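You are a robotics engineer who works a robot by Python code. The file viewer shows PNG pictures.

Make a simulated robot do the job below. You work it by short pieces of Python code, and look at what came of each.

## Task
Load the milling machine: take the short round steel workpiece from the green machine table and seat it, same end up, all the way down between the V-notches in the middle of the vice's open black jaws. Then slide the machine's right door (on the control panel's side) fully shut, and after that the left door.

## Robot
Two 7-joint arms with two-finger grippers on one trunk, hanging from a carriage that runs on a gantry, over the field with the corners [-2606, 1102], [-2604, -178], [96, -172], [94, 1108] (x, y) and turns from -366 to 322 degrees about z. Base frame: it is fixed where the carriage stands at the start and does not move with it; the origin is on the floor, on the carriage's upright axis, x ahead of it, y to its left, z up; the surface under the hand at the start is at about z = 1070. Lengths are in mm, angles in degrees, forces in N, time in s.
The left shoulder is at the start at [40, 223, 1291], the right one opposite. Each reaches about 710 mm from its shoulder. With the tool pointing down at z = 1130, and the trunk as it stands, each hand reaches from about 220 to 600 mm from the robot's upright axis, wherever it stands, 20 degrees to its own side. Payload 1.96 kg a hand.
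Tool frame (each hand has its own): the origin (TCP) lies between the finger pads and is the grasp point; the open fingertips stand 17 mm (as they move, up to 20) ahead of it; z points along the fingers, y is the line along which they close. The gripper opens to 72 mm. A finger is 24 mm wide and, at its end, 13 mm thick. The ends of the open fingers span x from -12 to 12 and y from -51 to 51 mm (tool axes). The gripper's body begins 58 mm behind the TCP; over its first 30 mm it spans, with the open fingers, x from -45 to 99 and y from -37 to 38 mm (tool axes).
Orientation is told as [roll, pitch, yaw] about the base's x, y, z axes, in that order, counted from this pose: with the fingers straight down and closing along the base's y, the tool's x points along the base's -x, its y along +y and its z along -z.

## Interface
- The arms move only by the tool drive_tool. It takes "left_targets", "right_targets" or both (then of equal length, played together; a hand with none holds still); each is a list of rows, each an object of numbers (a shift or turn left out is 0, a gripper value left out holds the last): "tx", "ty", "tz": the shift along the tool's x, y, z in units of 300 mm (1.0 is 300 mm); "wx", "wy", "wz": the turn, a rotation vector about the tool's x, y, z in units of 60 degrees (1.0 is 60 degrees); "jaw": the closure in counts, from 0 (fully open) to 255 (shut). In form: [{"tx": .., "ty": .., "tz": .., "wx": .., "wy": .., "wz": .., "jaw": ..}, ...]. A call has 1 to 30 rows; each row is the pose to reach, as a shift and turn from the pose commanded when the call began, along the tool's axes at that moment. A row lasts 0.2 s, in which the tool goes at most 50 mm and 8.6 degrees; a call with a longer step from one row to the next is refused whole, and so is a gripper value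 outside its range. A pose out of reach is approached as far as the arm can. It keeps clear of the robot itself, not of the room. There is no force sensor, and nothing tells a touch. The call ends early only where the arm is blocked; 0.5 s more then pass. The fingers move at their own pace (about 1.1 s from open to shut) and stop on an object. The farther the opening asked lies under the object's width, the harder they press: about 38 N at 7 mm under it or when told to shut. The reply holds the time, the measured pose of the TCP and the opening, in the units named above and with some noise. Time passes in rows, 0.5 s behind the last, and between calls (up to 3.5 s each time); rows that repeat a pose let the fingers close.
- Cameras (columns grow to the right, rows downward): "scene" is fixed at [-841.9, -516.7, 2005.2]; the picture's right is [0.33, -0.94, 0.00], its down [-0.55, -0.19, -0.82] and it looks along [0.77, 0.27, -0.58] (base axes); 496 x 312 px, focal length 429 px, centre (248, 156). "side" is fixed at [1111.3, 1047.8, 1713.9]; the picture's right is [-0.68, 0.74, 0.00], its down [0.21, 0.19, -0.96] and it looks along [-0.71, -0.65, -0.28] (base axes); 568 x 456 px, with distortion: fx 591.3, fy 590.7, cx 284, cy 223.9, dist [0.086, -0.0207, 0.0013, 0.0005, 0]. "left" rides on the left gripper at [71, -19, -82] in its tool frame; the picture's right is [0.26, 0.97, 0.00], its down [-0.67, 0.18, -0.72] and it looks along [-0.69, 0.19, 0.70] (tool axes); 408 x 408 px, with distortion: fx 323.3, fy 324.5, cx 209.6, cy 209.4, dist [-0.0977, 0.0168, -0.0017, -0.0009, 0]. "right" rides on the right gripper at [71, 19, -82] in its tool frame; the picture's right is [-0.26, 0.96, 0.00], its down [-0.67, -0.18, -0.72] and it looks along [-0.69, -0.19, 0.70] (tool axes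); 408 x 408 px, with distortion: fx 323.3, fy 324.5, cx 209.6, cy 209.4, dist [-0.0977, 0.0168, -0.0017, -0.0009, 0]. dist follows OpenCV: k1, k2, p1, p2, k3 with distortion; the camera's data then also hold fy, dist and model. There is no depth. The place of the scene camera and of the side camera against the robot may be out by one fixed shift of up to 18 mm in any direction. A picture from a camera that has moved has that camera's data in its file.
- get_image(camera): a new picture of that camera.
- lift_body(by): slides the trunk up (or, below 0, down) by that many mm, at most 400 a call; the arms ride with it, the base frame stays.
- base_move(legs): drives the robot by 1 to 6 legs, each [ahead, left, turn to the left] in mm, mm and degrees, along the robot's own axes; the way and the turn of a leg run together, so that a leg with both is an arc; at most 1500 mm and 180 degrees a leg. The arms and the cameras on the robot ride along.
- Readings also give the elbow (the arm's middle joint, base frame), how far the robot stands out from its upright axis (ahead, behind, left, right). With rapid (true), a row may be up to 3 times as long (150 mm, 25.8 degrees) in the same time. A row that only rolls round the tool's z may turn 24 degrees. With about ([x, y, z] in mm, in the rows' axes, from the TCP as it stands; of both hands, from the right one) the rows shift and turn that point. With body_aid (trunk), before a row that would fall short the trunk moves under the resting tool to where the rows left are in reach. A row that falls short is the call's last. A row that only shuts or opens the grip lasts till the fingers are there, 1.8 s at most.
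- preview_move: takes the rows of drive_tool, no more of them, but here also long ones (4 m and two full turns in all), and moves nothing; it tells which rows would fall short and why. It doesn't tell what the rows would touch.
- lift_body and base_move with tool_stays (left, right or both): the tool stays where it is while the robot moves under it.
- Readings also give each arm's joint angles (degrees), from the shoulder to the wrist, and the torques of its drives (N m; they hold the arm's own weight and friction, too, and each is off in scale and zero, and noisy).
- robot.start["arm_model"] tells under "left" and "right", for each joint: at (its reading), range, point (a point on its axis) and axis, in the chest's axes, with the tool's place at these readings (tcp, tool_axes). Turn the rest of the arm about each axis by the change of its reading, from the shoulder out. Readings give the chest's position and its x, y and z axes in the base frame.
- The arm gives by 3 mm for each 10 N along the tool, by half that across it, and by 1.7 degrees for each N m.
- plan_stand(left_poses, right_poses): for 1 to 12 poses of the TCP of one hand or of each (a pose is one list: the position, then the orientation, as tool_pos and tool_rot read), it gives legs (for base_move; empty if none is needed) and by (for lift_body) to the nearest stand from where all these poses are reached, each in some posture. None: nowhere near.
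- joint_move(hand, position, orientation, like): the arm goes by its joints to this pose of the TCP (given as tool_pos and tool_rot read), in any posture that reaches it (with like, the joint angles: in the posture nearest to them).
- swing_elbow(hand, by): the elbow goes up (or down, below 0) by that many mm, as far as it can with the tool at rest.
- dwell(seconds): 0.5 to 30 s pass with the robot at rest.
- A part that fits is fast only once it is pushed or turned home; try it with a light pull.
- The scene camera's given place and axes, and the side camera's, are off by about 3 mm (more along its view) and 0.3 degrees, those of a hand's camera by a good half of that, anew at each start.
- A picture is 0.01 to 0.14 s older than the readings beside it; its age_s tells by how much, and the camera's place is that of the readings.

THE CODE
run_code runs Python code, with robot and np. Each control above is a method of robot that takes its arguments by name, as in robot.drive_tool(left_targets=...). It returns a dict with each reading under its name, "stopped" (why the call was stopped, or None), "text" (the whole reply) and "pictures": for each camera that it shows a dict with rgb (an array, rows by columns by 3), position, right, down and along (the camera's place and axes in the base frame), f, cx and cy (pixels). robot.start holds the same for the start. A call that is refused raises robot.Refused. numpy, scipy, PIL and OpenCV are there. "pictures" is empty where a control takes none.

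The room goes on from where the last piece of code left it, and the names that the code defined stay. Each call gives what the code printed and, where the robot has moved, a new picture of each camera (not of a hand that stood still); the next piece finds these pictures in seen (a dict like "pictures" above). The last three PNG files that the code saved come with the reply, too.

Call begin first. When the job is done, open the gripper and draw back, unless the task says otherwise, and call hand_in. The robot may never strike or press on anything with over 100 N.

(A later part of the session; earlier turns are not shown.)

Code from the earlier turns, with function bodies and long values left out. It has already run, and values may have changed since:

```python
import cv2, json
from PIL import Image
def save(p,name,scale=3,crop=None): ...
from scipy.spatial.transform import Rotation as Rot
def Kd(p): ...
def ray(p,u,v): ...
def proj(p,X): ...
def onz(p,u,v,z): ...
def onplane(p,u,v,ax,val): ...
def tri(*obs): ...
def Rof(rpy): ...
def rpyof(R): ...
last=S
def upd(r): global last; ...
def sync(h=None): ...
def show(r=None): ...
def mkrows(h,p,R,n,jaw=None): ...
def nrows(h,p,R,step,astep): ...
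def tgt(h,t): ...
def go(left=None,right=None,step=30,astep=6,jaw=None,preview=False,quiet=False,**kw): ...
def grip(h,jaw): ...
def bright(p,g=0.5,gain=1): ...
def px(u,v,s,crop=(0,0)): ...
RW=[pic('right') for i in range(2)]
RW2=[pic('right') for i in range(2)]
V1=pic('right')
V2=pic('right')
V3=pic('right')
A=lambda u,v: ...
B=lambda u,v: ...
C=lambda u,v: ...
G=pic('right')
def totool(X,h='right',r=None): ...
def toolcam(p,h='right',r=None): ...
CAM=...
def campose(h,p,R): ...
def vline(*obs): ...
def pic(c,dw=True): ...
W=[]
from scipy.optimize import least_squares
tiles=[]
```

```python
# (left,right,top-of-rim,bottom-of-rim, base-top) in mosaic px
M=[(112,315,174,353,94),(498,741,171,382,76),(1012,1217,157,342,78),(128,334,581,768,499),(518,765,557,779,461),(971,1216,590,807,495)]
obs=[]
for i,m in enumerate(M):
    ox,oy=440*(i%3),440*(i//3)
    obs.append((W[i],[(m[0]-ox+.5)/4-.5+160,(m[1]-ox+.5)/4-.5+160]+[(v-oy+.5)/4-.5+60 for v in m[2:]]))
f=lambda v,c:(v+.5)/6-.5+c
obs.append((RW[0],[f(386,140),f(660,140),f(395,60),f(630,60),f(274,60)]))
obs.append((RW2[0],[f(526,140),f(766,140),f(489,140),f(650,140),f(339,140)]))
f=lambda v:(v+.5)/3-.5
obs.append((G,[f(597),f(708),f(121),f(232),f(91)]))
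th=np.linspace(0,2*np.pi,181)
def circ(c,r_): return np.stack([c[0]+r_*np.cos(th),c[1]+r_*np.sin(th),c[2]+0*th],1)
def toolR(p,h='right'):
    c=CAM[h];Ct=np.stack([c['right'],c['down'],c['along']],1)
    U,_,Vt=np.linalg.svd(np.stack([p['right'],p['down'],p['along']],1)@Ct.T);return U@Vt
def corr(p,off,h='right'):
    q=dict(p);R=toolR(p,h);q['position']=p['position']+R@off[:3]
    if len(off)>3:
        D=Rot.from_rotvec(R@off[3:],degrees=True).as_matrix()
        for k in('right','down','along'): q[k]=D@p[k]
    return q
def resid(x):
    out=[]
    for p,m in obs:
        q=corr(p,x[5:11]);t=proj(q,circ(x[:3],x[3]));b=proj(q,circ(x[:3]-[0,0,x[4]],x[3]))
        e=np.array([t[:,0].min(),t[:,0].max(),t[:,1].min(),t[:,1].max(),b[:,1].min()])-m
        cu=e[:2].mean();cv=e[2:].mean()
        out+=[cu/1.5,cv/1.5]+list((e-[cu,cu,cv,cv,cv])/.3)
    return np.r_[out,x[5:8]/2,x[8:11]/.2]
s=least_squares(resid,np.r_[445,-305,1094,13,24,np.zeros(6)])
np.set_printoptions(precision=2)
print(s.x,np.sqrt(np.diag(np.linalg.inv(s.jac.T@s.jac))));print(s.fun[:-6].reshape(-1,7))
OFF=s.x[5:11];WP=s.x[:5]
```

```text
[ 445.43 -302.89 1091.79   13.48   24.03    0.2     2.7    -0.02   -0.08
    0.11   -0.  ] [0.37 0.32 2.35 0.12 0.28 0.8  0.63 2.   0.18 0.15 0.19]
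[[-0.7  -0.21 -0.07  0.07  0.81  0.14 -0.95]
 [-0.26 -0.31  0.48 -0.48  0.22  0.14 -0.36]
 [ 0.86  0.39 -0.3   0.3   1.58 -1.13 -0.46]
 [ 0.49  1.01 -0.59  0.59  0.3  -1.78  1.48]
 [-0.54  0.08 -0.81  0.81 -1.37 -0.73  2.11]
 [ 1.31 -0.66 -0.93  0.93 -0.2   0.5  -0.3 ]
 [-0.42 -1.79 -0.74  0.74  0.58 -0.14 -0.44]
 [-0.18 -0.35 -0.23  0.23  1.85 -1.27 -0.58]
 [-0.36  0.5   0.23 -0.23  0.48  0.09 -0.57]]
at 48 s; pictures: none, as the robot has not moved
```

```python
r=go(right=([445.4,-302.9,1125],[0,0,0]),quiet=True)
r=grip('right',115)
r=go(right=([445.4,-302.9,1100.5],[0,0,0]),step=8)
p=pic('right');print(p['tp'],p['position'])
def overlay(p,curves,name,crop=None,s=4,g=.6):
    crop=crop or (0,0,p['rgb'].shape[1],p['rgb'].shape[0])
    im=cv2.resize(bright(p,g)[crop[1]:crop[3],crop[0]:crop[2]],None,fx=s,fy=s,interpolation=cv2.INTER_CUBIC)
    for c in curves:
        uv=(proj(p,c)-crop[:2]+.5)*s-.5
        cv2.polylines(im,[np.round(uv*8).astype(np.int32)],False,(255,0,0),1,cv2.LINE_AA,3)
    Image.fromarray(im).save(name)
q=corr(p,OFF)
tl=lambda X:np.array(X)@p['tR'].T+p['tp']
w=last['right_width']/2
overlay(q,[circ(WP[:3],WP[3]),circ(WP[:3]-[0,0,24],WP[3])]+[tl([[12*np.cos(a),sy*w,7.5+12*np.sin(a)] for a in np.linspace(0,np.pi,20)]) for sy in(-1,1)],'a.png',(80,70,330,280),5)
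```

```text
right width 39.9 None
t 50.9 stopped None
  left [440.1, 128.4, 1274.6] [0.2, -28.1, -99.9] w 72.0 elb [224.4, 250.3, 1478.6] 
     q [141.3, 4.7, -5.3, 70.2, -69.9, -61.7, -41.6] tq [18.49, -0.37, 1.43, -4.48, -0.39, 0.31, -0.02]
  right [445.0, -303.7, 1101.4] [-0.1, 0.1, -0.2] w 39.9 elb [236.3, -292.1, 1448.6] 
     q [135.0, 15.9, 4.1, 90.5, 19.4, -42.4, -21.6] tq [11.73, -2.67, 0.6, -4.17, -0.03, -0.05, 0.0]
  base [-3.2, 4.8, -0.0] chest [0.3, 0.9, 1290.5] out [505.0, 94.0, 318.0, 348.0]
[ 444.9 -303.7 1101.2] [ 371.5 -284.4 1182.4]
at 51 s; pictures: scene, right, side, a.png
```

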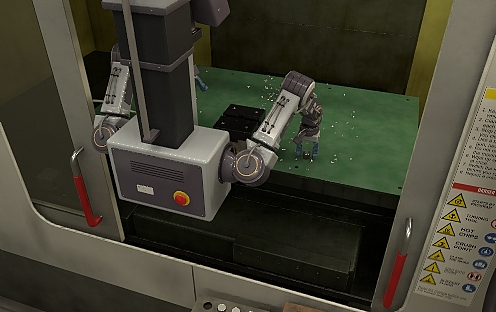

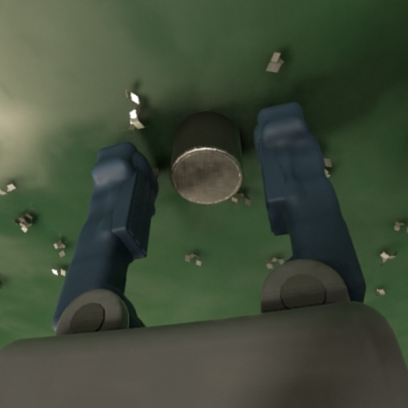

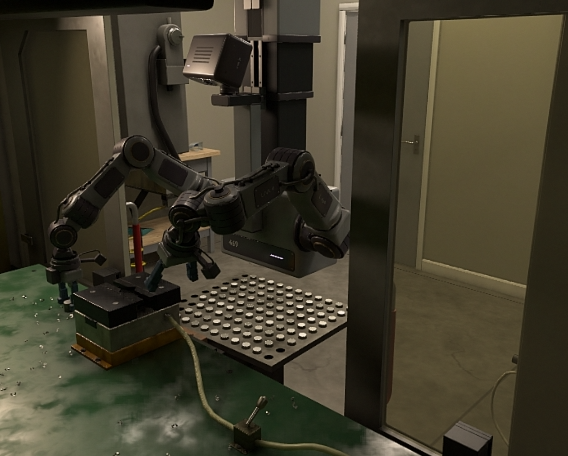

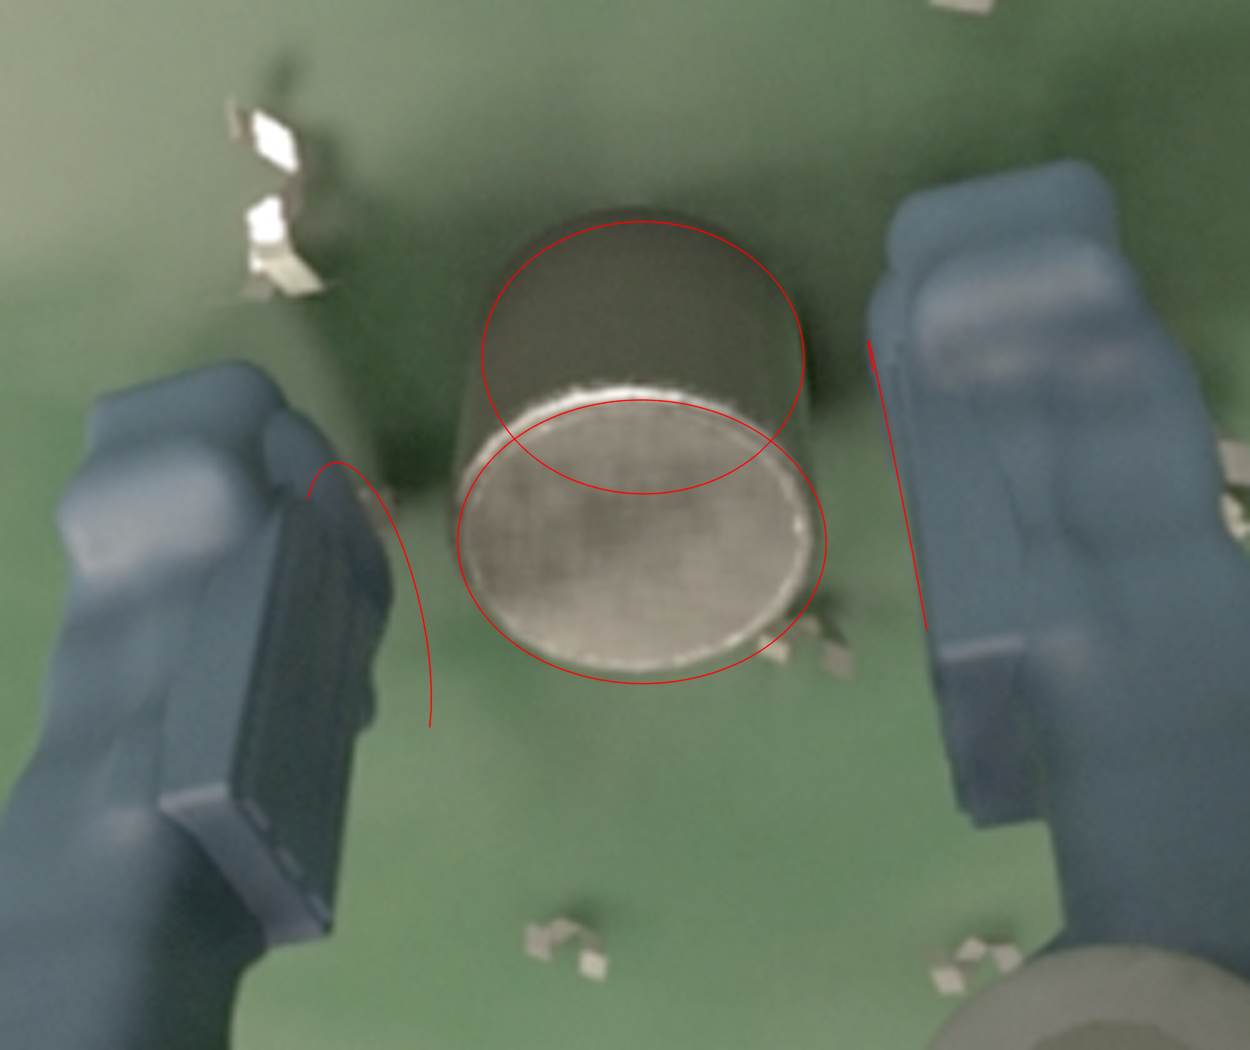

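```python
r=go(right=[445.4,-303.2,1099.8],quiet=True)
r=grip('right',195)
p1=pic('right');print(p1['tp'],last['right_width'])
r=go(right=[445.4,-303.2,1130],step=8)
p2=pic('right');print(p2['tp'],last['right_width'])
Image.fromarray(np.hstack([cv2.resize(bright(p,.6)[80:250,120:300],None,fx=4,fy=4,interpolation=cv2.INTER_CUBIC) for p in(p1,p2)])).save('a.png')
```

```text
right width 26.9 None
[ 445.3 -303.1 1100.5] 26.9
t 54.5 stopped None
  left [440.1, 128.4, 1274.6] [0.2, -28.1, -99.9] w 72.0 elb [224.4, 250.3, 1478.6] 
     q [141.3, 4.7, -5.3, 70.2, -69.9, -61.7, -41.6] tq [18.58, -0.3, 1.49, -4.46, -0.38, 0.31, -0.02]
  right [444.5, -304.1, 1130.4] [-0.1, 0.1, -0.2] w 26.9 elb [227.6, -287.5, 1463.9] 
     q [139.1, 15.2, 3.5, 90.5, 20.2, -46.3, -22.2] tq [11.9, -4.26, 0.66, -5.6, 0.06, -0.18, 0.02]
  base [-3.2, 4.8, -0.0] chest [0.2, 0.9, 1290.5] out [504.0, 94.0, 318.0, 348.0]
[ 444.9 -303.9 1130.3] 26.9
at 55 s; pictures: scene, right, side, a.png
```

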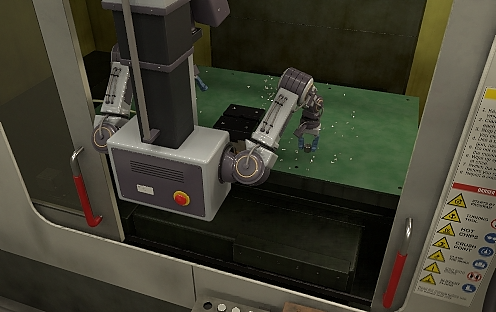

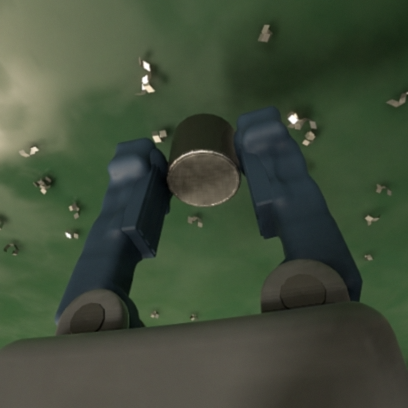

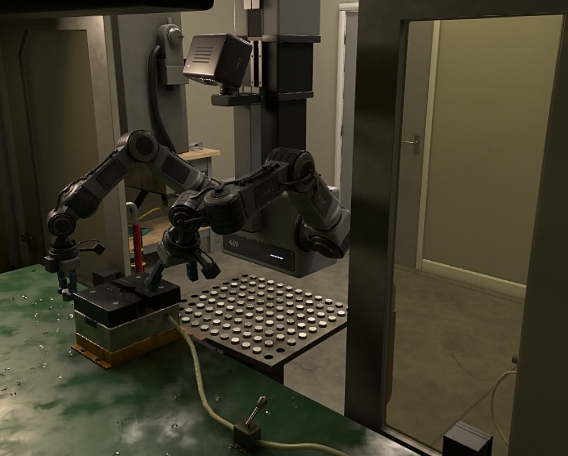

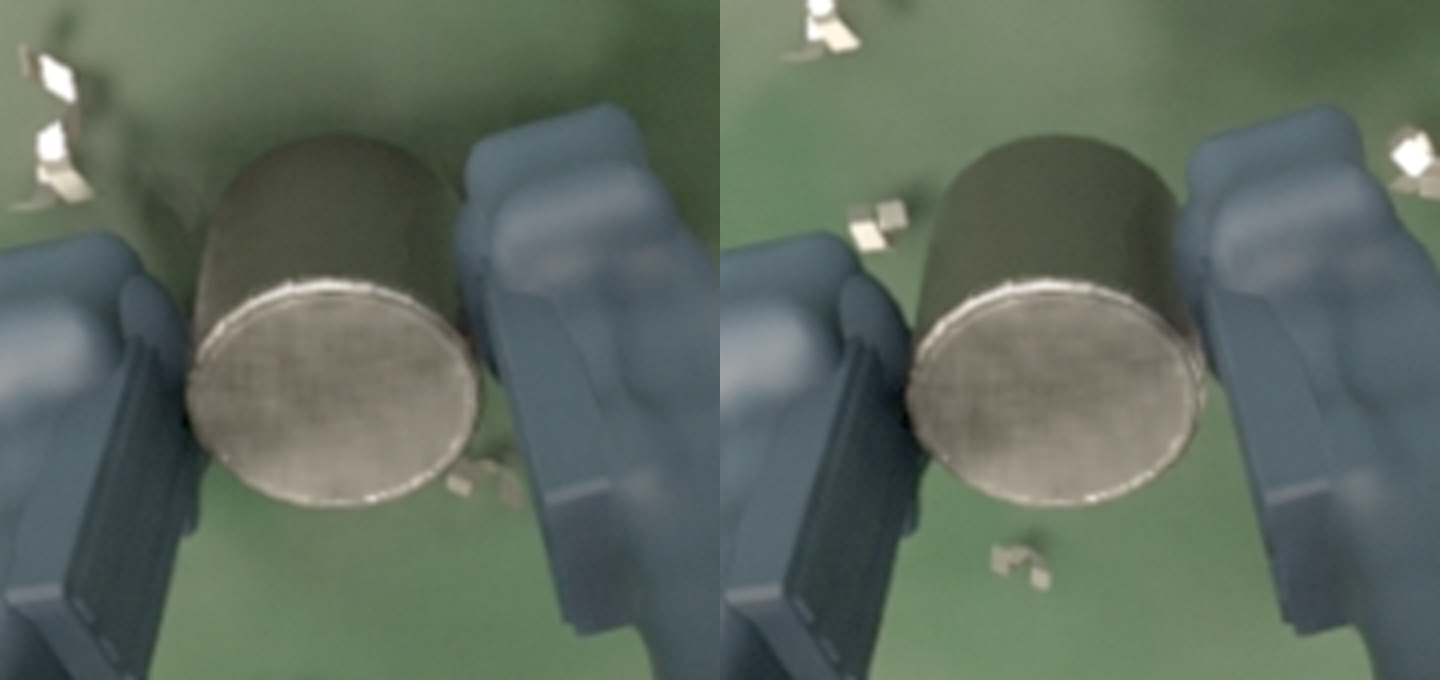

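```python
r=go(right=[440,-303,1275],step=25,quiet=True)
r=go(right=[436,-45,1275],step=25,quiet=True)
r=go(right=[436,-45,1250],step=10)
p=pic('right');l=pic('left',False)
save(bright(p,.45),'a.png',3)
save(bright(l,.55),'b.png',8,(150,140,270,260))
```

```text
t 60.9 stopped None
  left [440.1, 128.4, 1274.6] [0.2, -28.1, -99.9] w 72.0 elb [224.4, 250.3, 1478.6] 
     q [141.3, 4.7, -5.3, 70.2, -69.9, -61.7, -41.6] tq [18.56, -0.4, 1.48, -4.19, -0.37, 0.27, -0.06]
  right [436.1, -45.0, 1249.8] [-0.1, 0.1, -0.2] w 26.9 elb [200.4, -158.5, 1489.0] 
     q [145.7, -10.4, 31.4, 74.2, 28.1, -69.0, 5.3] tq [11.27, 3.81, 0.1, -6.12, -0.03, -0.05, 0.07]
  base [-3.2, 4.8, -0.0] chest [0.3, 0.9, 1290.5] out [504.0, 94.0, 318.0, 282.0]
at 61 s; pictures: scene, right, side, a.png, b.png
```

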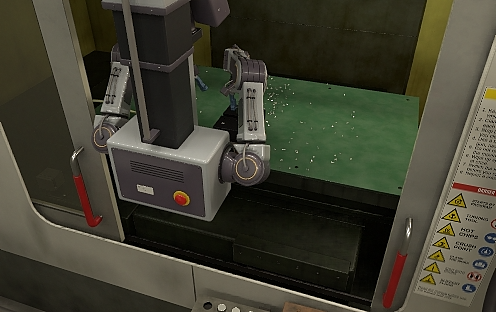

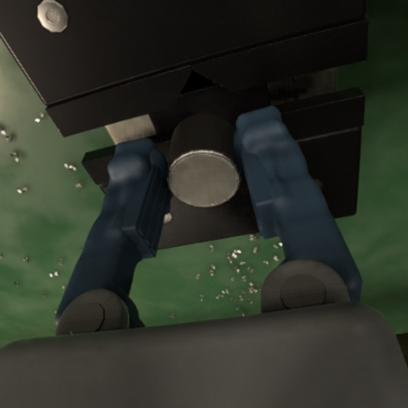

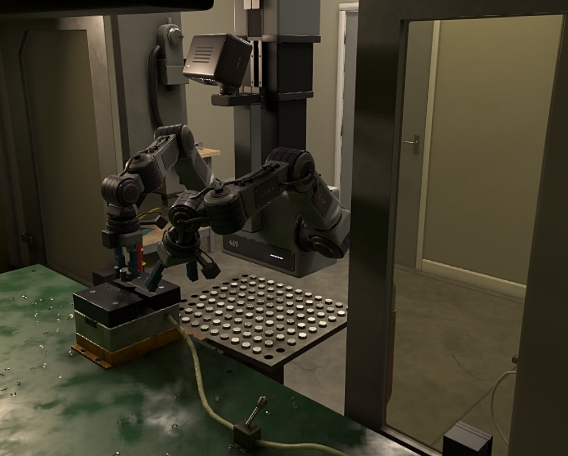

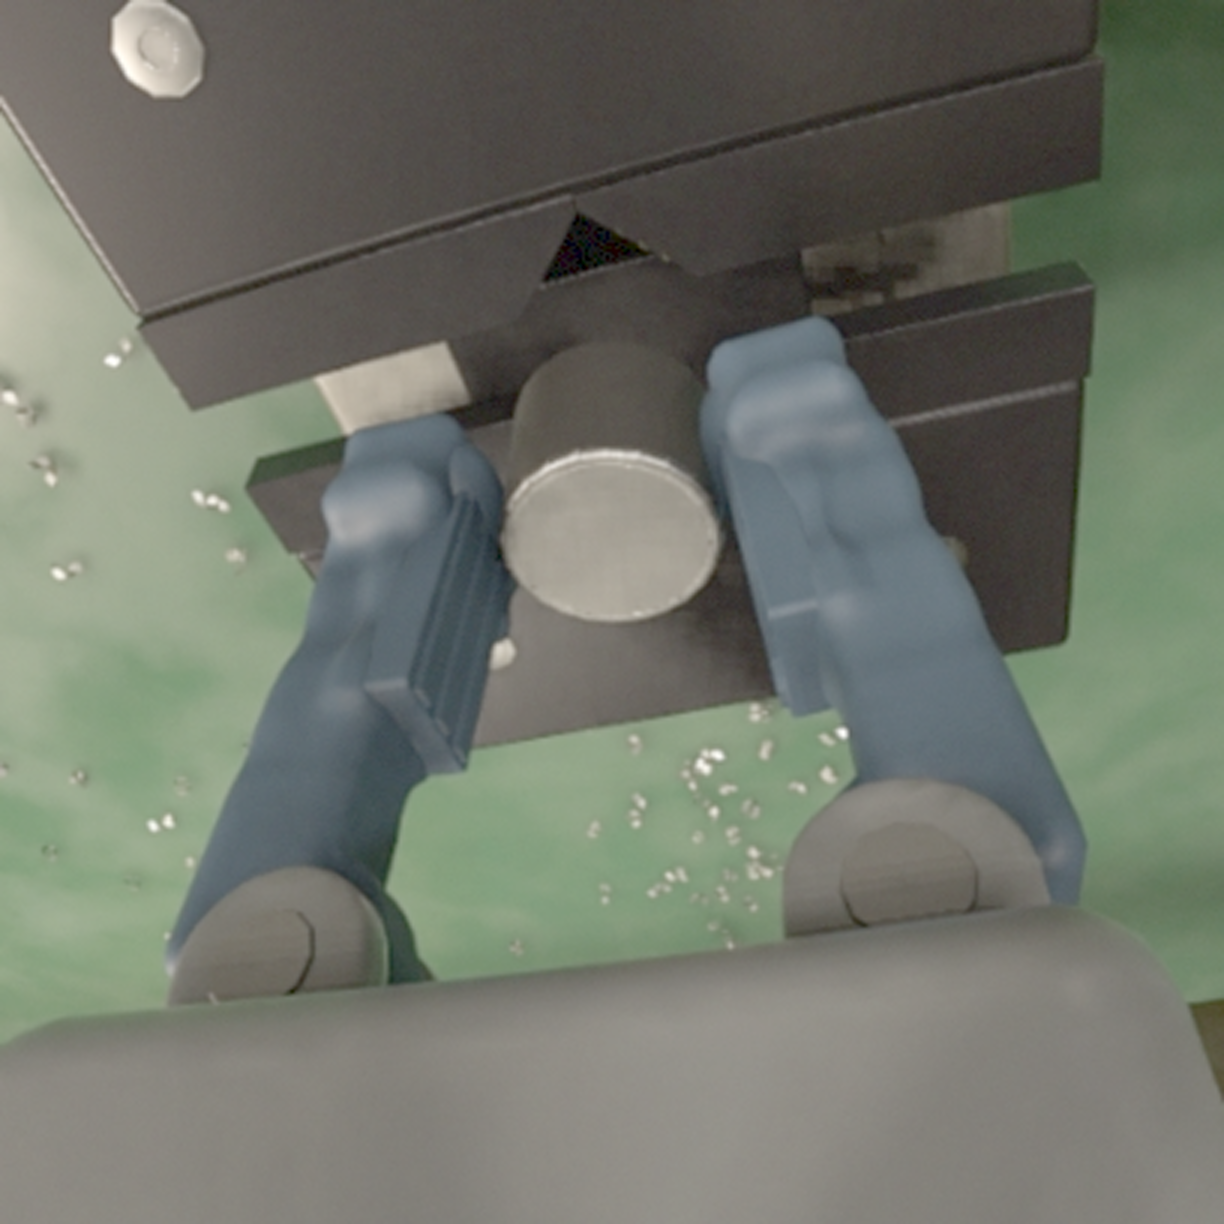

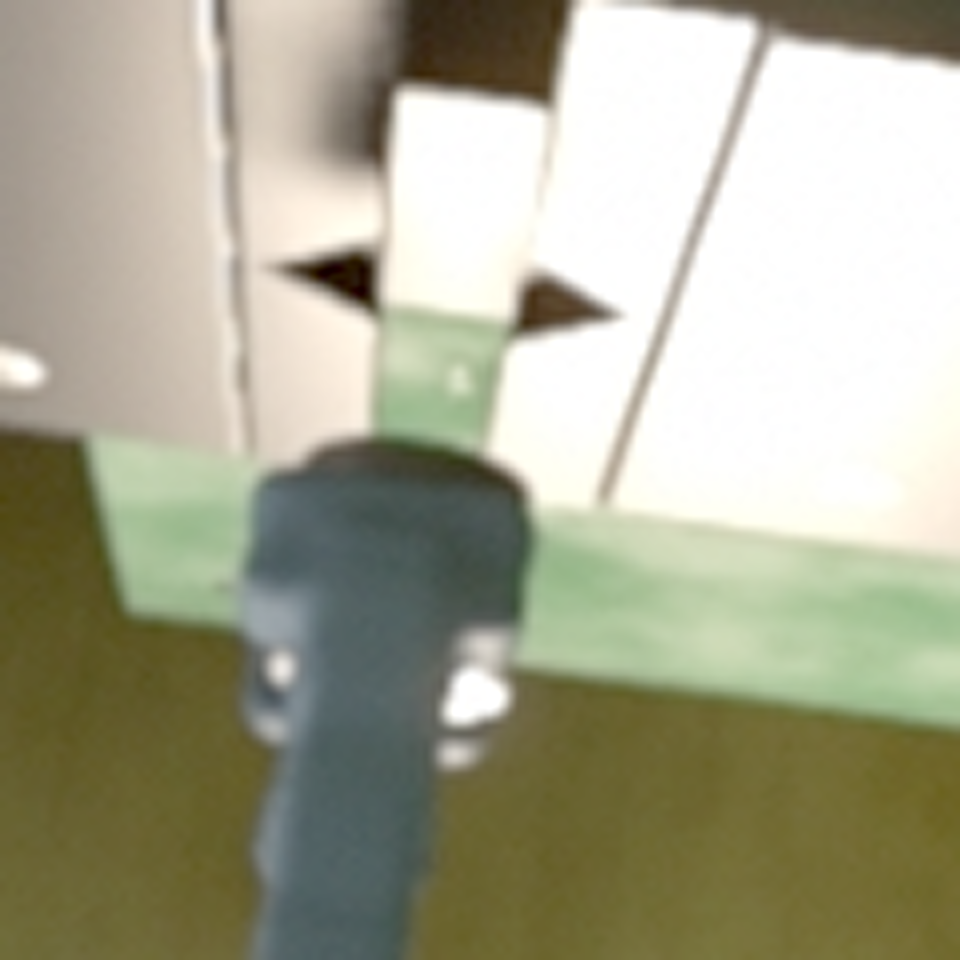

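```python
V4=p
def vpts(m):
    cx,cy,cz,yaw,a,g,hw,sx,sy,sz,b,t,nw=m
    D=dict(na=(-a,0,0),fa=(a,0,0),fcR=(g,-nw,0),fcL=(g,nw,0),ncR=(-g,-nw,0),ncL=(-g,nw,0),sNR=(-sx,-sy,sz),sNL=(-sx,sy,sz),sFR=(sx,-sy,sz),
      fpR=(g,-hw,0),fpL=(g,hw,0),npR=(-g,-hw,0),npL=(-g,hw,0),fpRb=(g,-hw,-t),fpLb=(g,hw,-t),nbR=(-b,-hw,0),nbL=(-b,hw,0),fbL=(b,hw,0),fbR=(b,-hw,0))
    Rz=Rot.from_euler('z',yaw,degrees=True).as_matrix()
    return {k:Rz@np.array(v)+[cx,cy,cz] for k,v in D.items()}
VO=[(V1,dict(na=(729,314),fa=(767,498),fcR=(692,461),fcL=(826,436),sNR=(414,187),sNL=(974,34),sFR=(611,652),fpR=(430,518),fpRb=(435,497),fpL=(1125,370),npR=(394,458),npL=(1133,288),nbR=(361,392),nbL=(1138,205),fbL=(1120,435))),
    (V2,dict(na=(540,50),fa=(628,337),fcR=(516,283),fcL=(696,233),ncR=(479,181),ncL=(667,124),sFR=(452,560),fpR=(194,375),fpRb=(208,351),fpL=(1092,141),npR=(135,286),npL=(1097,13),nbR=(74,189),fbL=(1089,244),fbR=(240,451))),
    (V3,dict(na=(658,535),fa=(711,699),fcR=(623,667),fcL=(766,645),ncR=(604,609),sNR=(302,419),sNL=(922,265),sFR=(553,831))),
    (V4,dict(na=(578,211),sNR=(158,48),fpR=(246,488),fpRb=(258,460),fpL=(1094,286),fpLb=(1075,262),npR=(193,410),npL=(1101,178),nbR=(137,326),nbL=(1103,58),fbL=(1090,376),fbR=(289,552)))]
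def fitv(VO):
    def res(x):
        D=vpts(x[:13]);out=[]
        for i,(p,o) in enumerate(VO):
            d=x[13+6*i:19+6*i];q=corr(corr(p,OFF),d)
            out+=list(((proj(q,[D[k] for k in o])-np.array([px(*v,3) for v in o.values()]))/.5).ravel())+list(d[:3]/1.)+list(d[3:]/.25)
        return np.array(out)
    s=least_squares(res,np.r_[436,-45,1198,0,21.7,8,72,58,45,1,24,7,14,np.zeros(6*len(VO))])
    print('vice',s.x[:13],'rms',np.sqrt(np.mean(s.fun**2)));print(s.x[13:].reshape(-1,6))
    return s.x[:13],[corr(corr(p,OFF),s.x[13+6*i:19+6*i]) for i,(p,o) in enumerate(VO)]
VM,Q=fitv(VO)
def fitw(q,m,rad=WP[3],h=WP[4]):
    def res(x):
        t=proj(q,circ(x[:3],rad));b=proj(q,circ(x[:3]-[0,0,h],rad))
        return np.array([t[:,0].min(),t[:,0].max(),t[:,1].min(),t[:,1].max(),b[:,1].min()])-m
    s=least_squares(res,[436,-45,1240.]);return s.x,s.fun
f=lambda v:(v+.5)/3-.5
wx,e=fitw(Q[3],np.array([f(499),f(723),f(447),f(623),f(340)]));print('wp top',wx,e,'rel',wx-VM[:3])
D=vpts(VM)
overlay(Q[3],[circ(wx,WP[3]),circ(wx-[0,0,24],WP[3]),circ([wx[0],wx[1],VM[2]],WP[3]),[D[k] for k in('npR','ncR','na','ncL','npL')],[D[k] for k in('fpR','fcR','fa','fcL','fpL')]],'a.png',(50,30,380,230),4,.45)
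```

```text
vice [ 437.03  -45.05 1196.14    0.18   21.83    8.37   71.92   58.17   45.53
    0.23   24.34    8.2    13.82] rms 0.8250591713086327
[[-0.97 -0.01  0.66  0.31 -0.1   0.09]
 [-0.59 -0.68 -0.12  0.11 -0.11  0.01]
 [ 0.71  0.29  0.09  0.09 -0.05 -0.11]
 [ 0.85  0.4  -0.64  0.2   0.01 -0.  ]]
wp top [ 436.45  -45.69 1243.5 ] [-0.22  0.22  0.52 -0.42 -0.18] rel [-0.58 -0.64 47.35]
at 61 s; pictures: a.png
```

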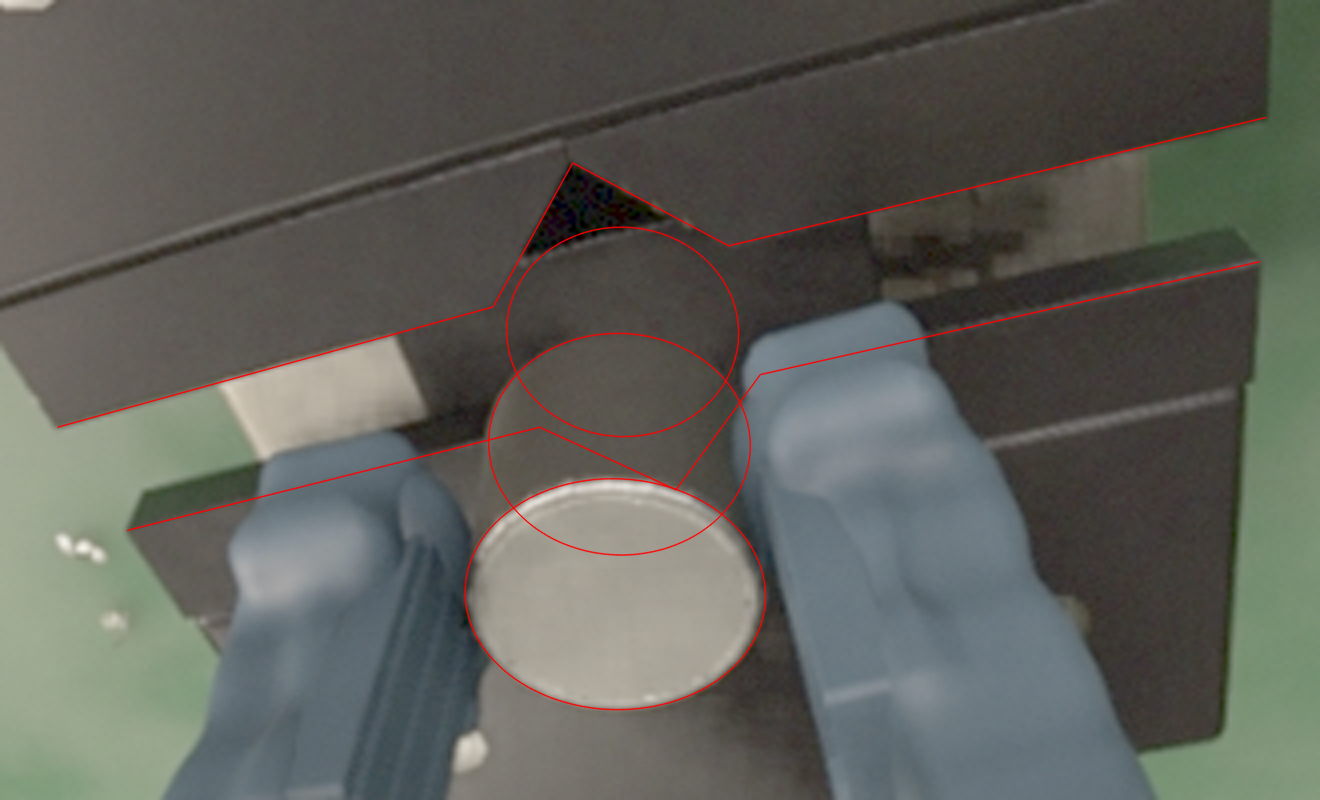

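```python
r=go(right=[436.5,-44.4,1230.5],step=5)
V5=pic('right');l=pic('left',False);print(V5['tp'])
save(bright(V5,.45),'a.png',3)
save(bright(l,.55),'b.png',8,(150,140,270,260))
```

```text
t 62.6 stopped None
  left [440.1, 128.4, 1274.6] [0.2, -28.1, -99.9] w 72.0 elb [224.4, 250.3, 1478.6] 
     q [141.3, 4.7, -5.3, 70.2, -69.9, -61.7, -41.6] tq [18.66, -0.23, 1.41, -4.36, -0.37, 0.3, -0.01]
  right [436.8, -43.2, 1230.0] [-0.1, 0.1, -0.2] w 26.9 elb [210.0, -162.7, 1482.4] 
     q [143.8, -10.0, 31.9, 76.1, 27.9, -65.6, 6.0] tq [11.37, 2.9, 0.03, -5.9, 0.01, -0.04, 0.04]
  base [-3.2, 4.8, -0.0] chest [0.3, 0.9, 1290.5] out [505.0, 94.0, 318.0, 282.0]
[ 436.9  -43.3 1229.8]
at 63 s; pictures: scene, right, side, a.png, b.png
```

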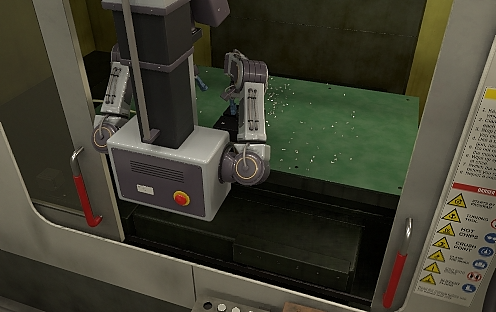

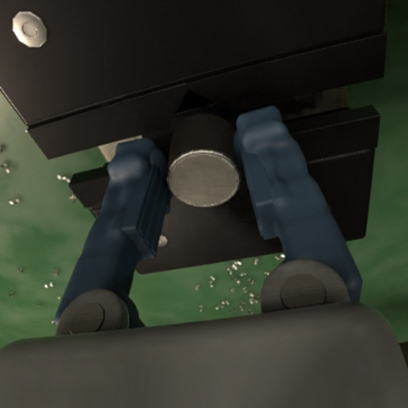

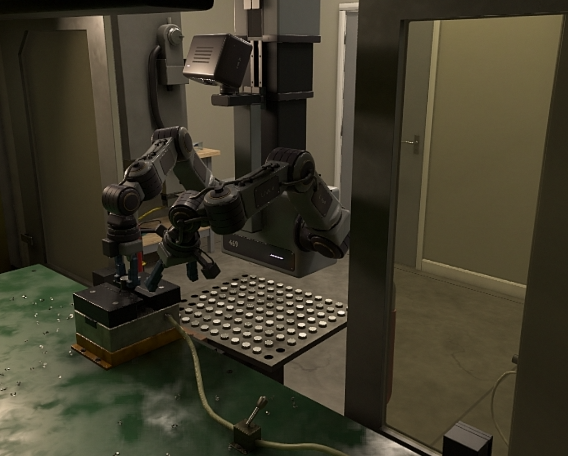

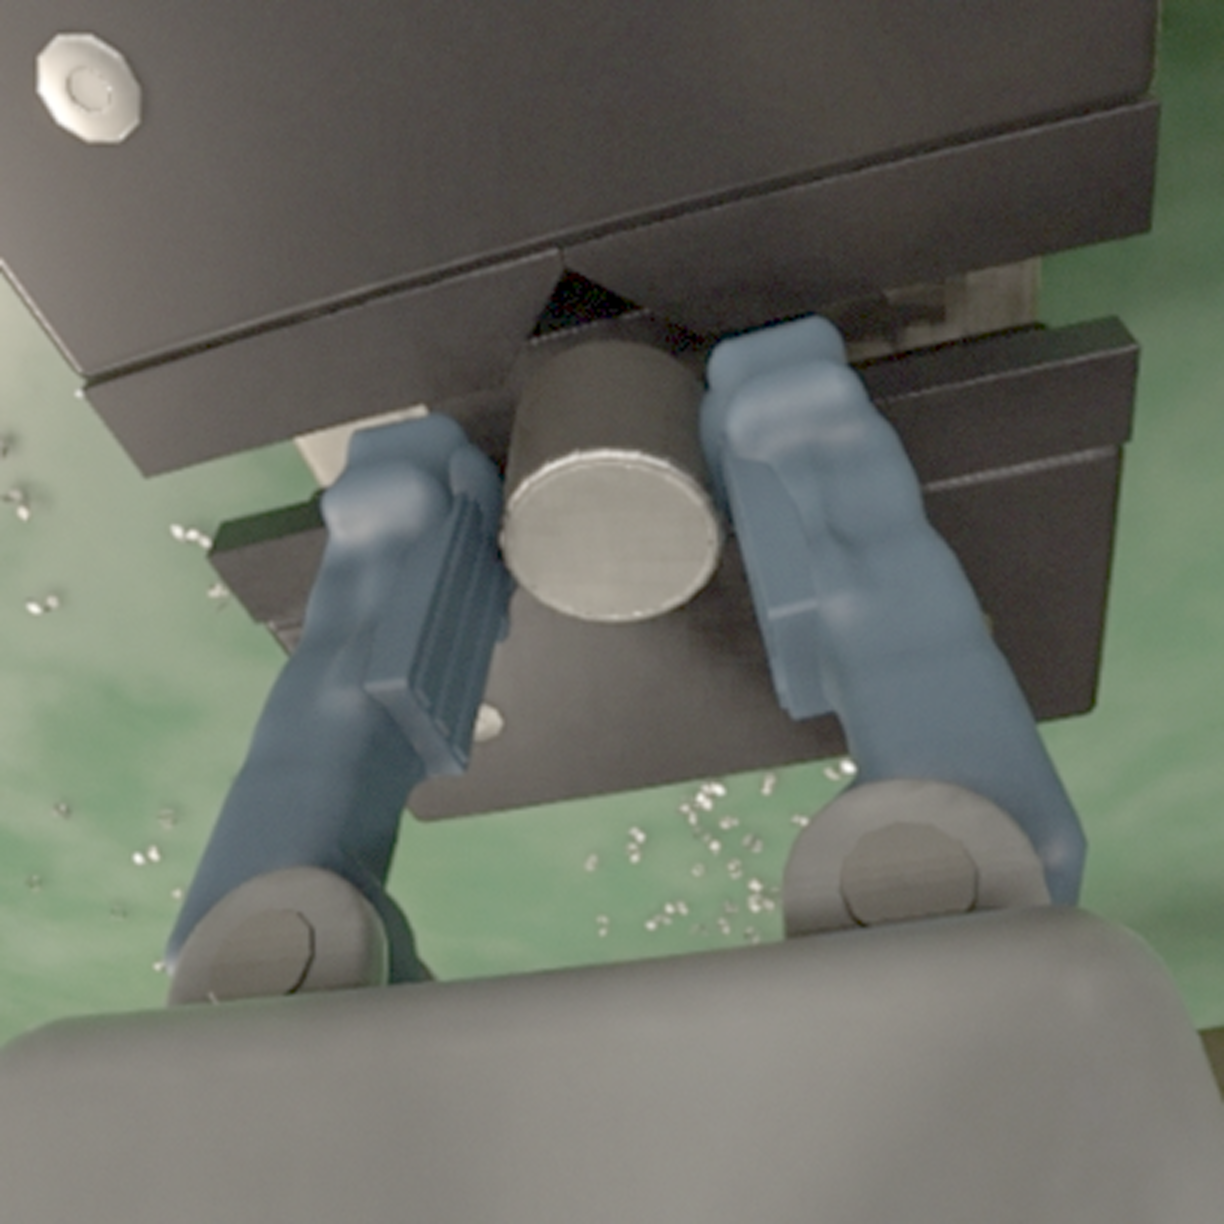

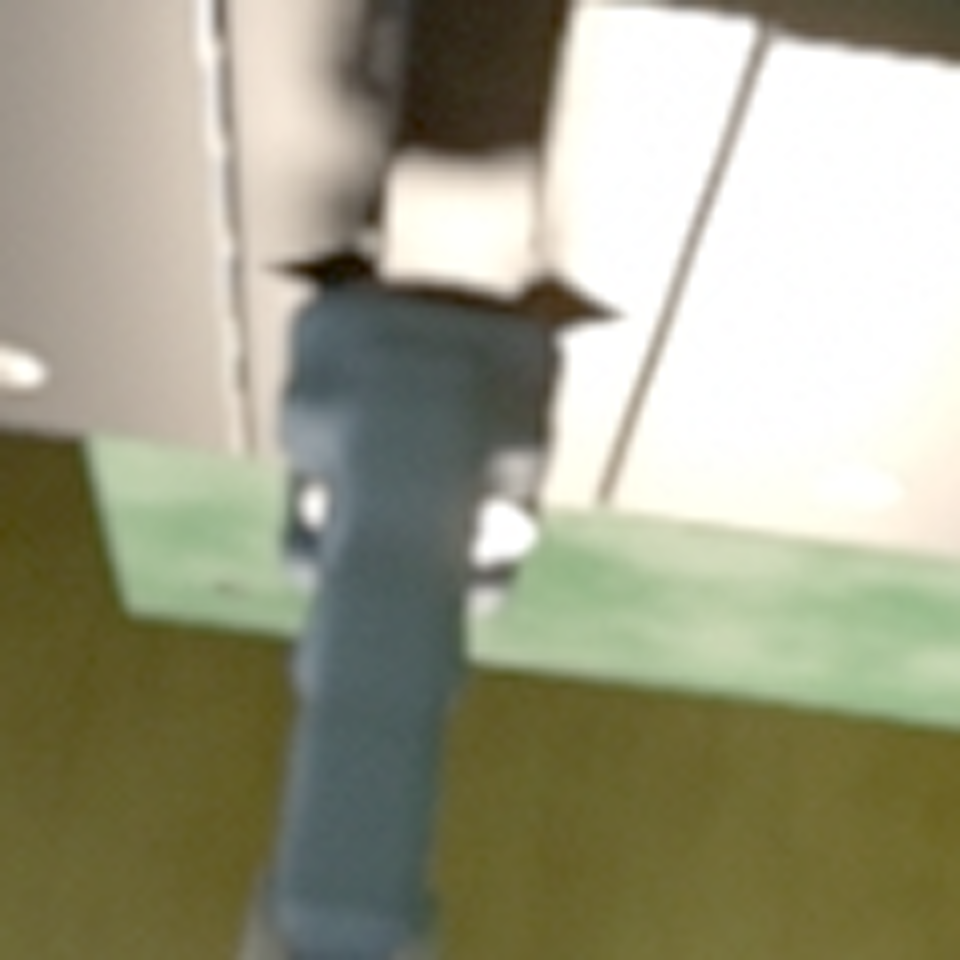

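```python
VO.append((V5,dict(na=(566,267),sNR=(89,88),fpR=(208,557),fpRb=(221,524),fpL=(1139,347),fpLb=(1116,316),npR=(147,477),npL=(1151,232),nbR=(81,389),nbL=(1161,100),fbL=(1130,440),fbR=(256,623))))
VM,Q=fitv(VO)
wx,e=fitw(Q[4],np.array([f(499),f(723),f(447),f(623),f(340)]));print('wp top',wx,e,'rel',wx-VM[:3])
WT=Q[4]  # store workpiece in the camera frame
wcam=np.array([(wx-WT['position'])@WT[k] for k in('right','down','along')])
D=vpts(VM)
overlay(Q[4],[circ(wx,WP[3]),circ(wx-[0,0,24],WP[3]),circ([wx[0],wx[1],VM[2]],WP[3]),[D[k] for k in('npR','ncR','na','ncL','npL')],[D[k] for k in('fpR','fcR','fa','fcL','fpL')]],'a.png',(130,60,290,220),7,.45)
for z in (1188,1186,1184,1182):
    print(z,onz(Q[0],*px(735,347,3),z)[0],onz(Q[1],*px(560,128,3),z)[0],onz(Q[2],*px(662,552,3),z)[0],'|',onz(Q[0],*px(770,441,3),z)[0],onz(Q[1],*px(630,268,3),z)[0],onz(Q[2],*px(710,636,3),z)[0])
```

```text
vice [ 437.11  -45.05 1196.3     0.14   21.85    8.36   71.88   58.16   45.52
    0.25   24.33    8.34   13.81] rms 0.7914153514349108
[[-1.05  0.01  0.61  0.3  -0.11  0.12]
 [-0.65 -0.69 -0.18  0.1  -0.13  0.04]
 [ 0.64  0.33 -0.02  0.09 -0.06 -0.08]
 [ 0.73  0.39 -0.72  0.18  0.01  0.03]
 [ 0.34 -0.04  0.3   0.19 -0.16 -0.12]]
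wp top [ 437.37  -45.32 1224.29] [-0.22  0.22  0.58 -0.46 -0.23] rel [ 0.26 -0.27 27.99]
1188 427.07856777228056 427.82967811919576 426.1555809241032 | 450.5755089617615 451.486675723604 449.64887103288186
1186 428.2268467105938 428.41279971831125 427.8721680696475 | 451.99988863203146 452.38713334116557 451.72431265854675
1184 429.3751256489071 428.9959213174268 429.58875521519184 | 453.42426830230147 453.2875909587271 453.79975428421164
1182 430.52340458722034 429.5790429165423 431.3053423607362 | 454.8486479725714 454.1880485762887 455.8751959098766
at 63 s; pictures: a.png
```

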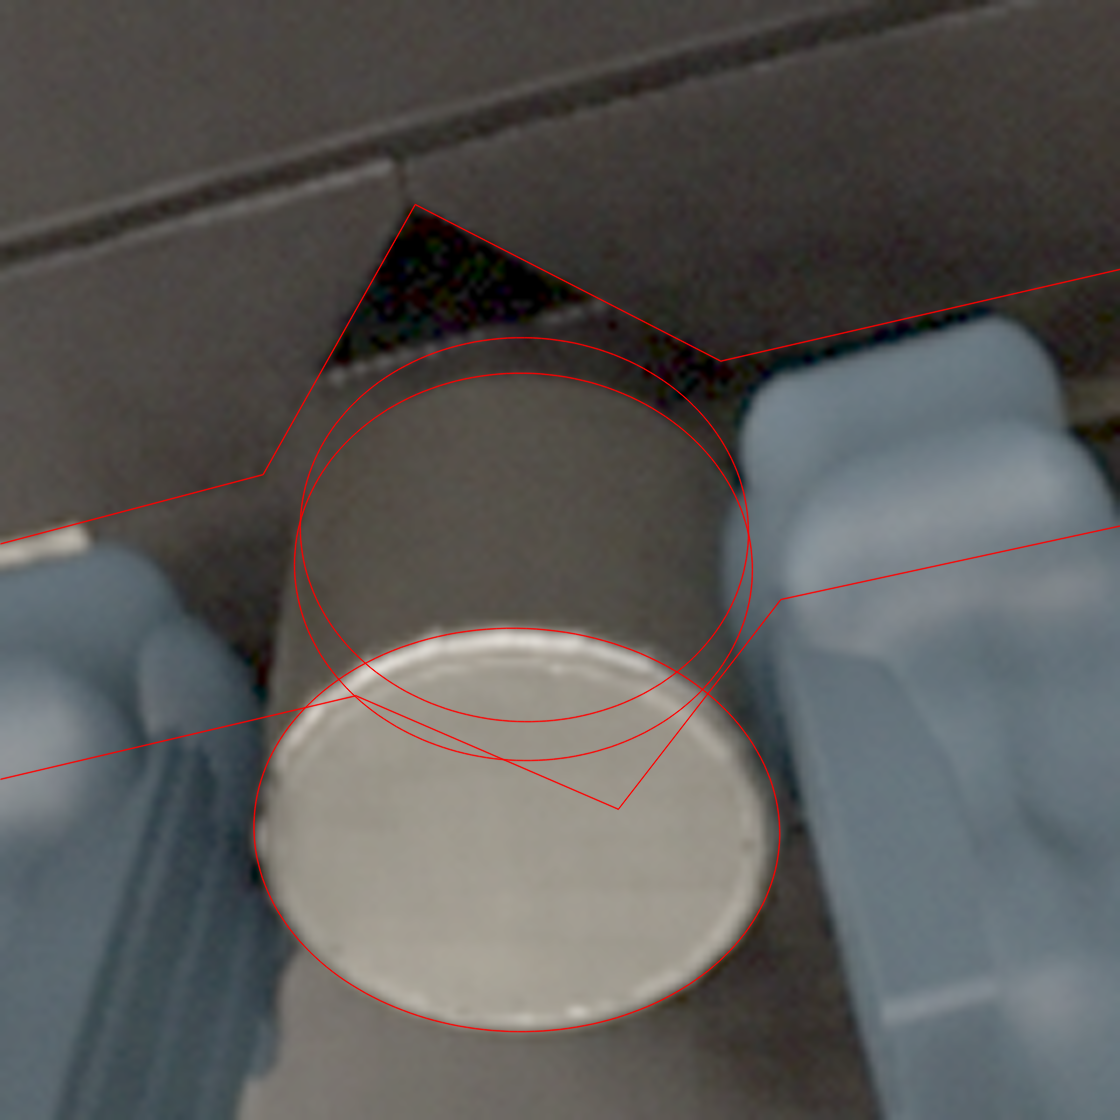

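```python
def gray(p): return cv2.cvtColor(bright(p,.5),cv2.COLOR_RGB2GRAY)
keys=['sNR','fpR','fpL','npR','npL','nbR','nbL','fbL']
uv0=np.array([px(*VO[4][1][k],3) for k in keys],np.float32)
D=vpts(VM);X0=np.array([D[k] for k in keys])
bias=uv0-proj(Q[4],X0)
trk=dict(g=gray(V5),uv=uv0.copy())
def track(p):
    g=gray(p)
    uv,st,er=cv2.calcOpticalFlowPyrLK(trk['g'],g,trk['uv'].reshape(-1,1,2),None,winSize=(17,17),maxLevel=2)
    uv=uv[:,0];trk['g']=g;trk['uv']=uv
    def res(d): return np.r_[((proj(corr(Q[4],d),X0)+bias-uv)/.4).ravel(),d[3:]/.3]
    s=least_squares(res,np.zeros(6),loss='soft_l1');q=corr(Q[4],s.x)
    w=q['position']+wcam[0]*q['right']+wcam[1]*q['down']+wcam[2]*q['along']
    return w-VM[:3],s.x[3:],np.abs(s.fun).max()
ims=[]
for z in (1226.5,1222.5,1219):
    r=go(right=[436.5,-44.4,z],step=2,quiet=True)
    p=pic('right');ims.append(p)
    print(z,p['tp'],track(p),last['right_width'],last['right_joint torques'])
l=pic('left',False)
Image.fromarray(np.hstack([cv2.resize(bright(p,.45)[70:230,130:290],None,fx=3,fy=3,interpolation=cv2.INTER_CUBIC) for p in ims])).save('a.png')
save(bright(l,.55),'b.png',8,(150,140,270,260))
```

```text
1226.5 [ 436.1  -44.2 1225.6] (array([ 0.01, -0.21, 24.05]), array([ 0.04, -0.24, -0.04]), np.float64(4.987214889186191)) 26.9 [11.74, 2.72, 0.05, -6.08, 0.01, -0.14, 0.01]
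1222.5 [ 436.4  -44.3 1222.8] (array([ 0.05, -0.16, 20.44]), array([ 0.07, -0.2 , -0.01]), np.float64(10.053952641078112)) 26.9 [11.86, 2.84, 0.38, -5.86, -0.01, -0.15, 0.02]
1219 [ 435.6  -43.7 1219.1] (array([-0.02, -0.11, 16.58]), array([ 0.08, -0.21,  0.  ]), np.float64(15.784862974255063)) 26.9 [11.54, 2.97, 0.37, -5.74, 0.04, -0.07, 0.02]
at 67 s; pictures: scene, right, side, a.png, b.png
```

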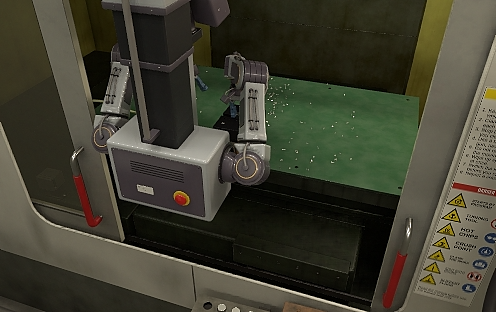

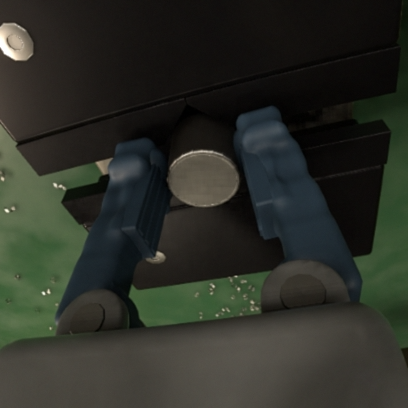

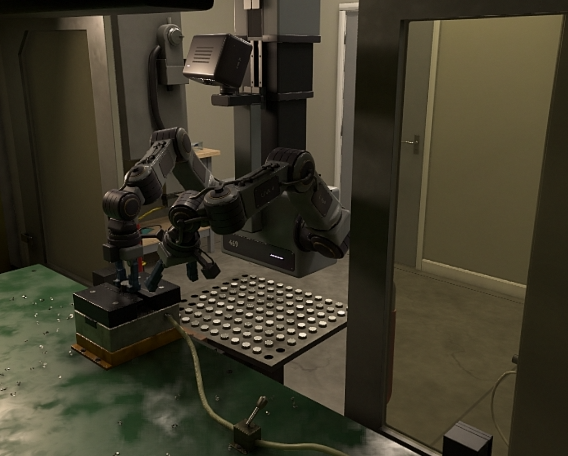

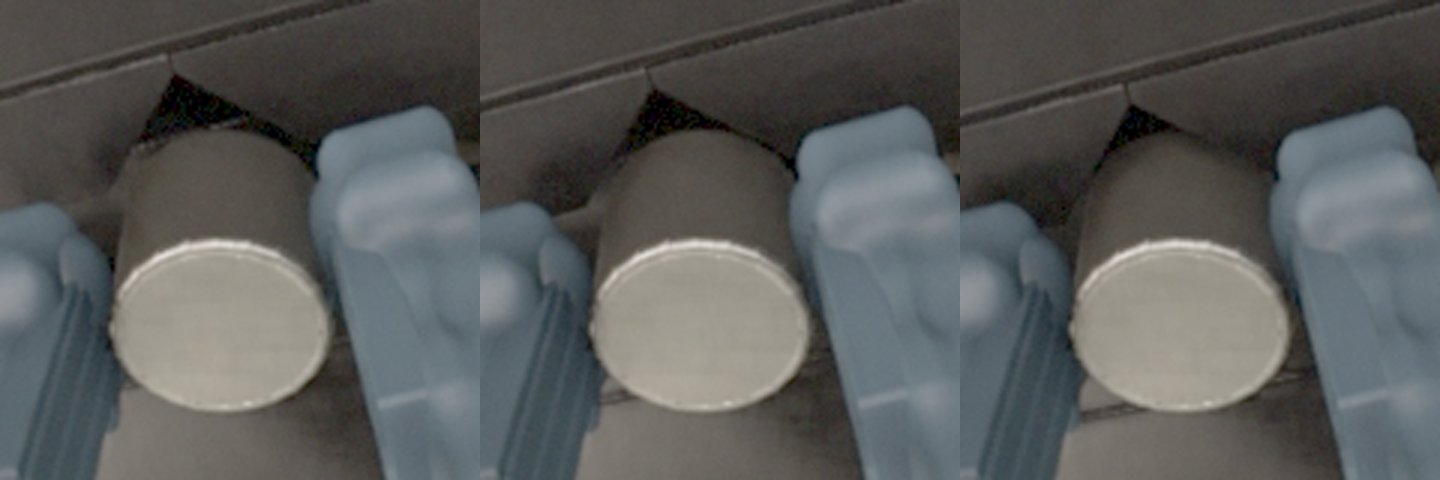

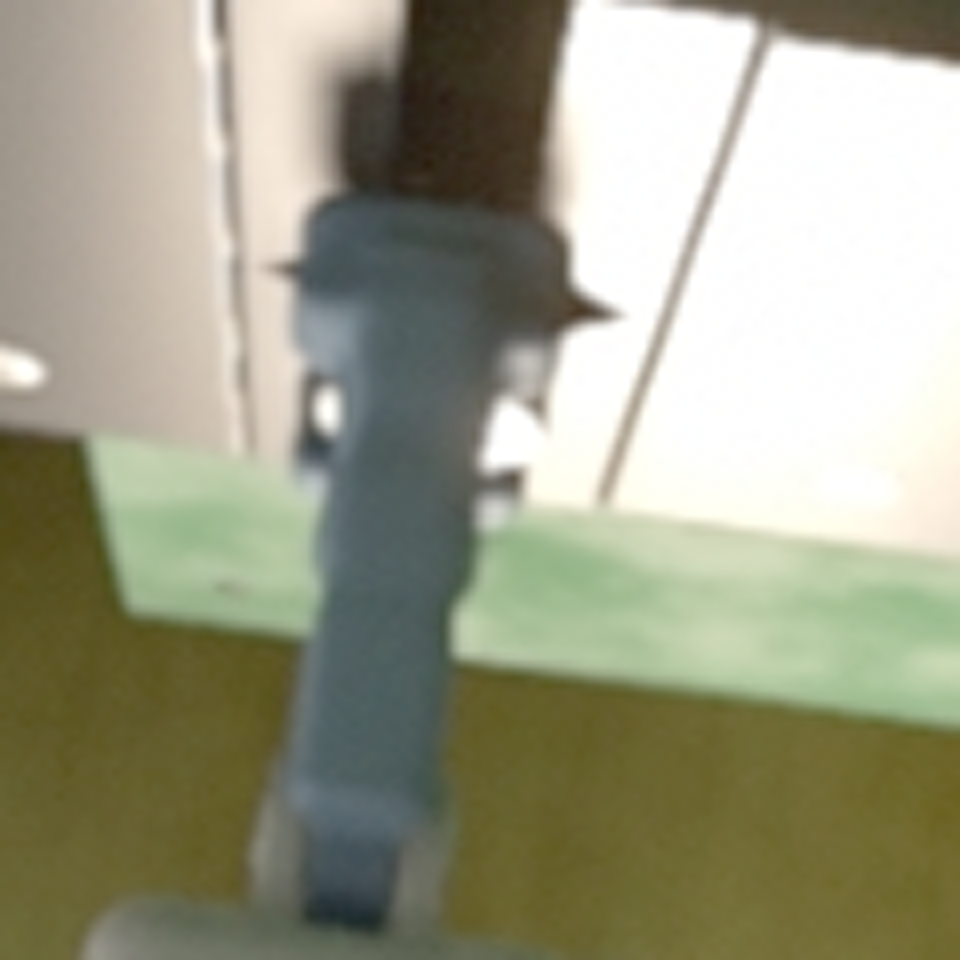

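```python
ims=[];prev=16.58
for z in (1217,1215,1213,1211):
    r=go(right=[436.7,-44.4,z],step=2,quiet=True)
    p=pic('right');ims.append(p);t=track(p)
    print(z,p['tp'],t,last['right_width'],last['right_joint torques'])
    if prev-t[0][2]<0.8: break
    prev=t[0][2]
l=pic('left',False)
Image.fromarray(np.hstack([cv2.resize(bright(p,.45)[70:230,130:290],None,fx=3,fy=3,interpolation=cv2.INTER_CUBIC) for p in ims])).save('a.png')
save(bright(l,.55),'b.png',8,(150,140,270,260))
```

```text
1217 [ 437.8  -45.1 1217. ] (array([ 1.11, -0.58, 15.22]), array([ 0.13, -0.27, -0.01]), np.float64(49.01710035793805)) 26.9 [10.54, 2.64, 0.03, -5.13, -0.03, -0.11, 0.03]
1215 [ 438.   -45.1 1217. ] (array([ 1.23, -0.59, 15.29]), array([ 0.18, -0.38, -0.  ]), np.float64(43.892428466155096)) 26.9 [8.81, 2.32, -0.17, -3.9, -0.03, 0.18, 0.01]
at 69 s; pictures: scene, side, a.png, b.png
```

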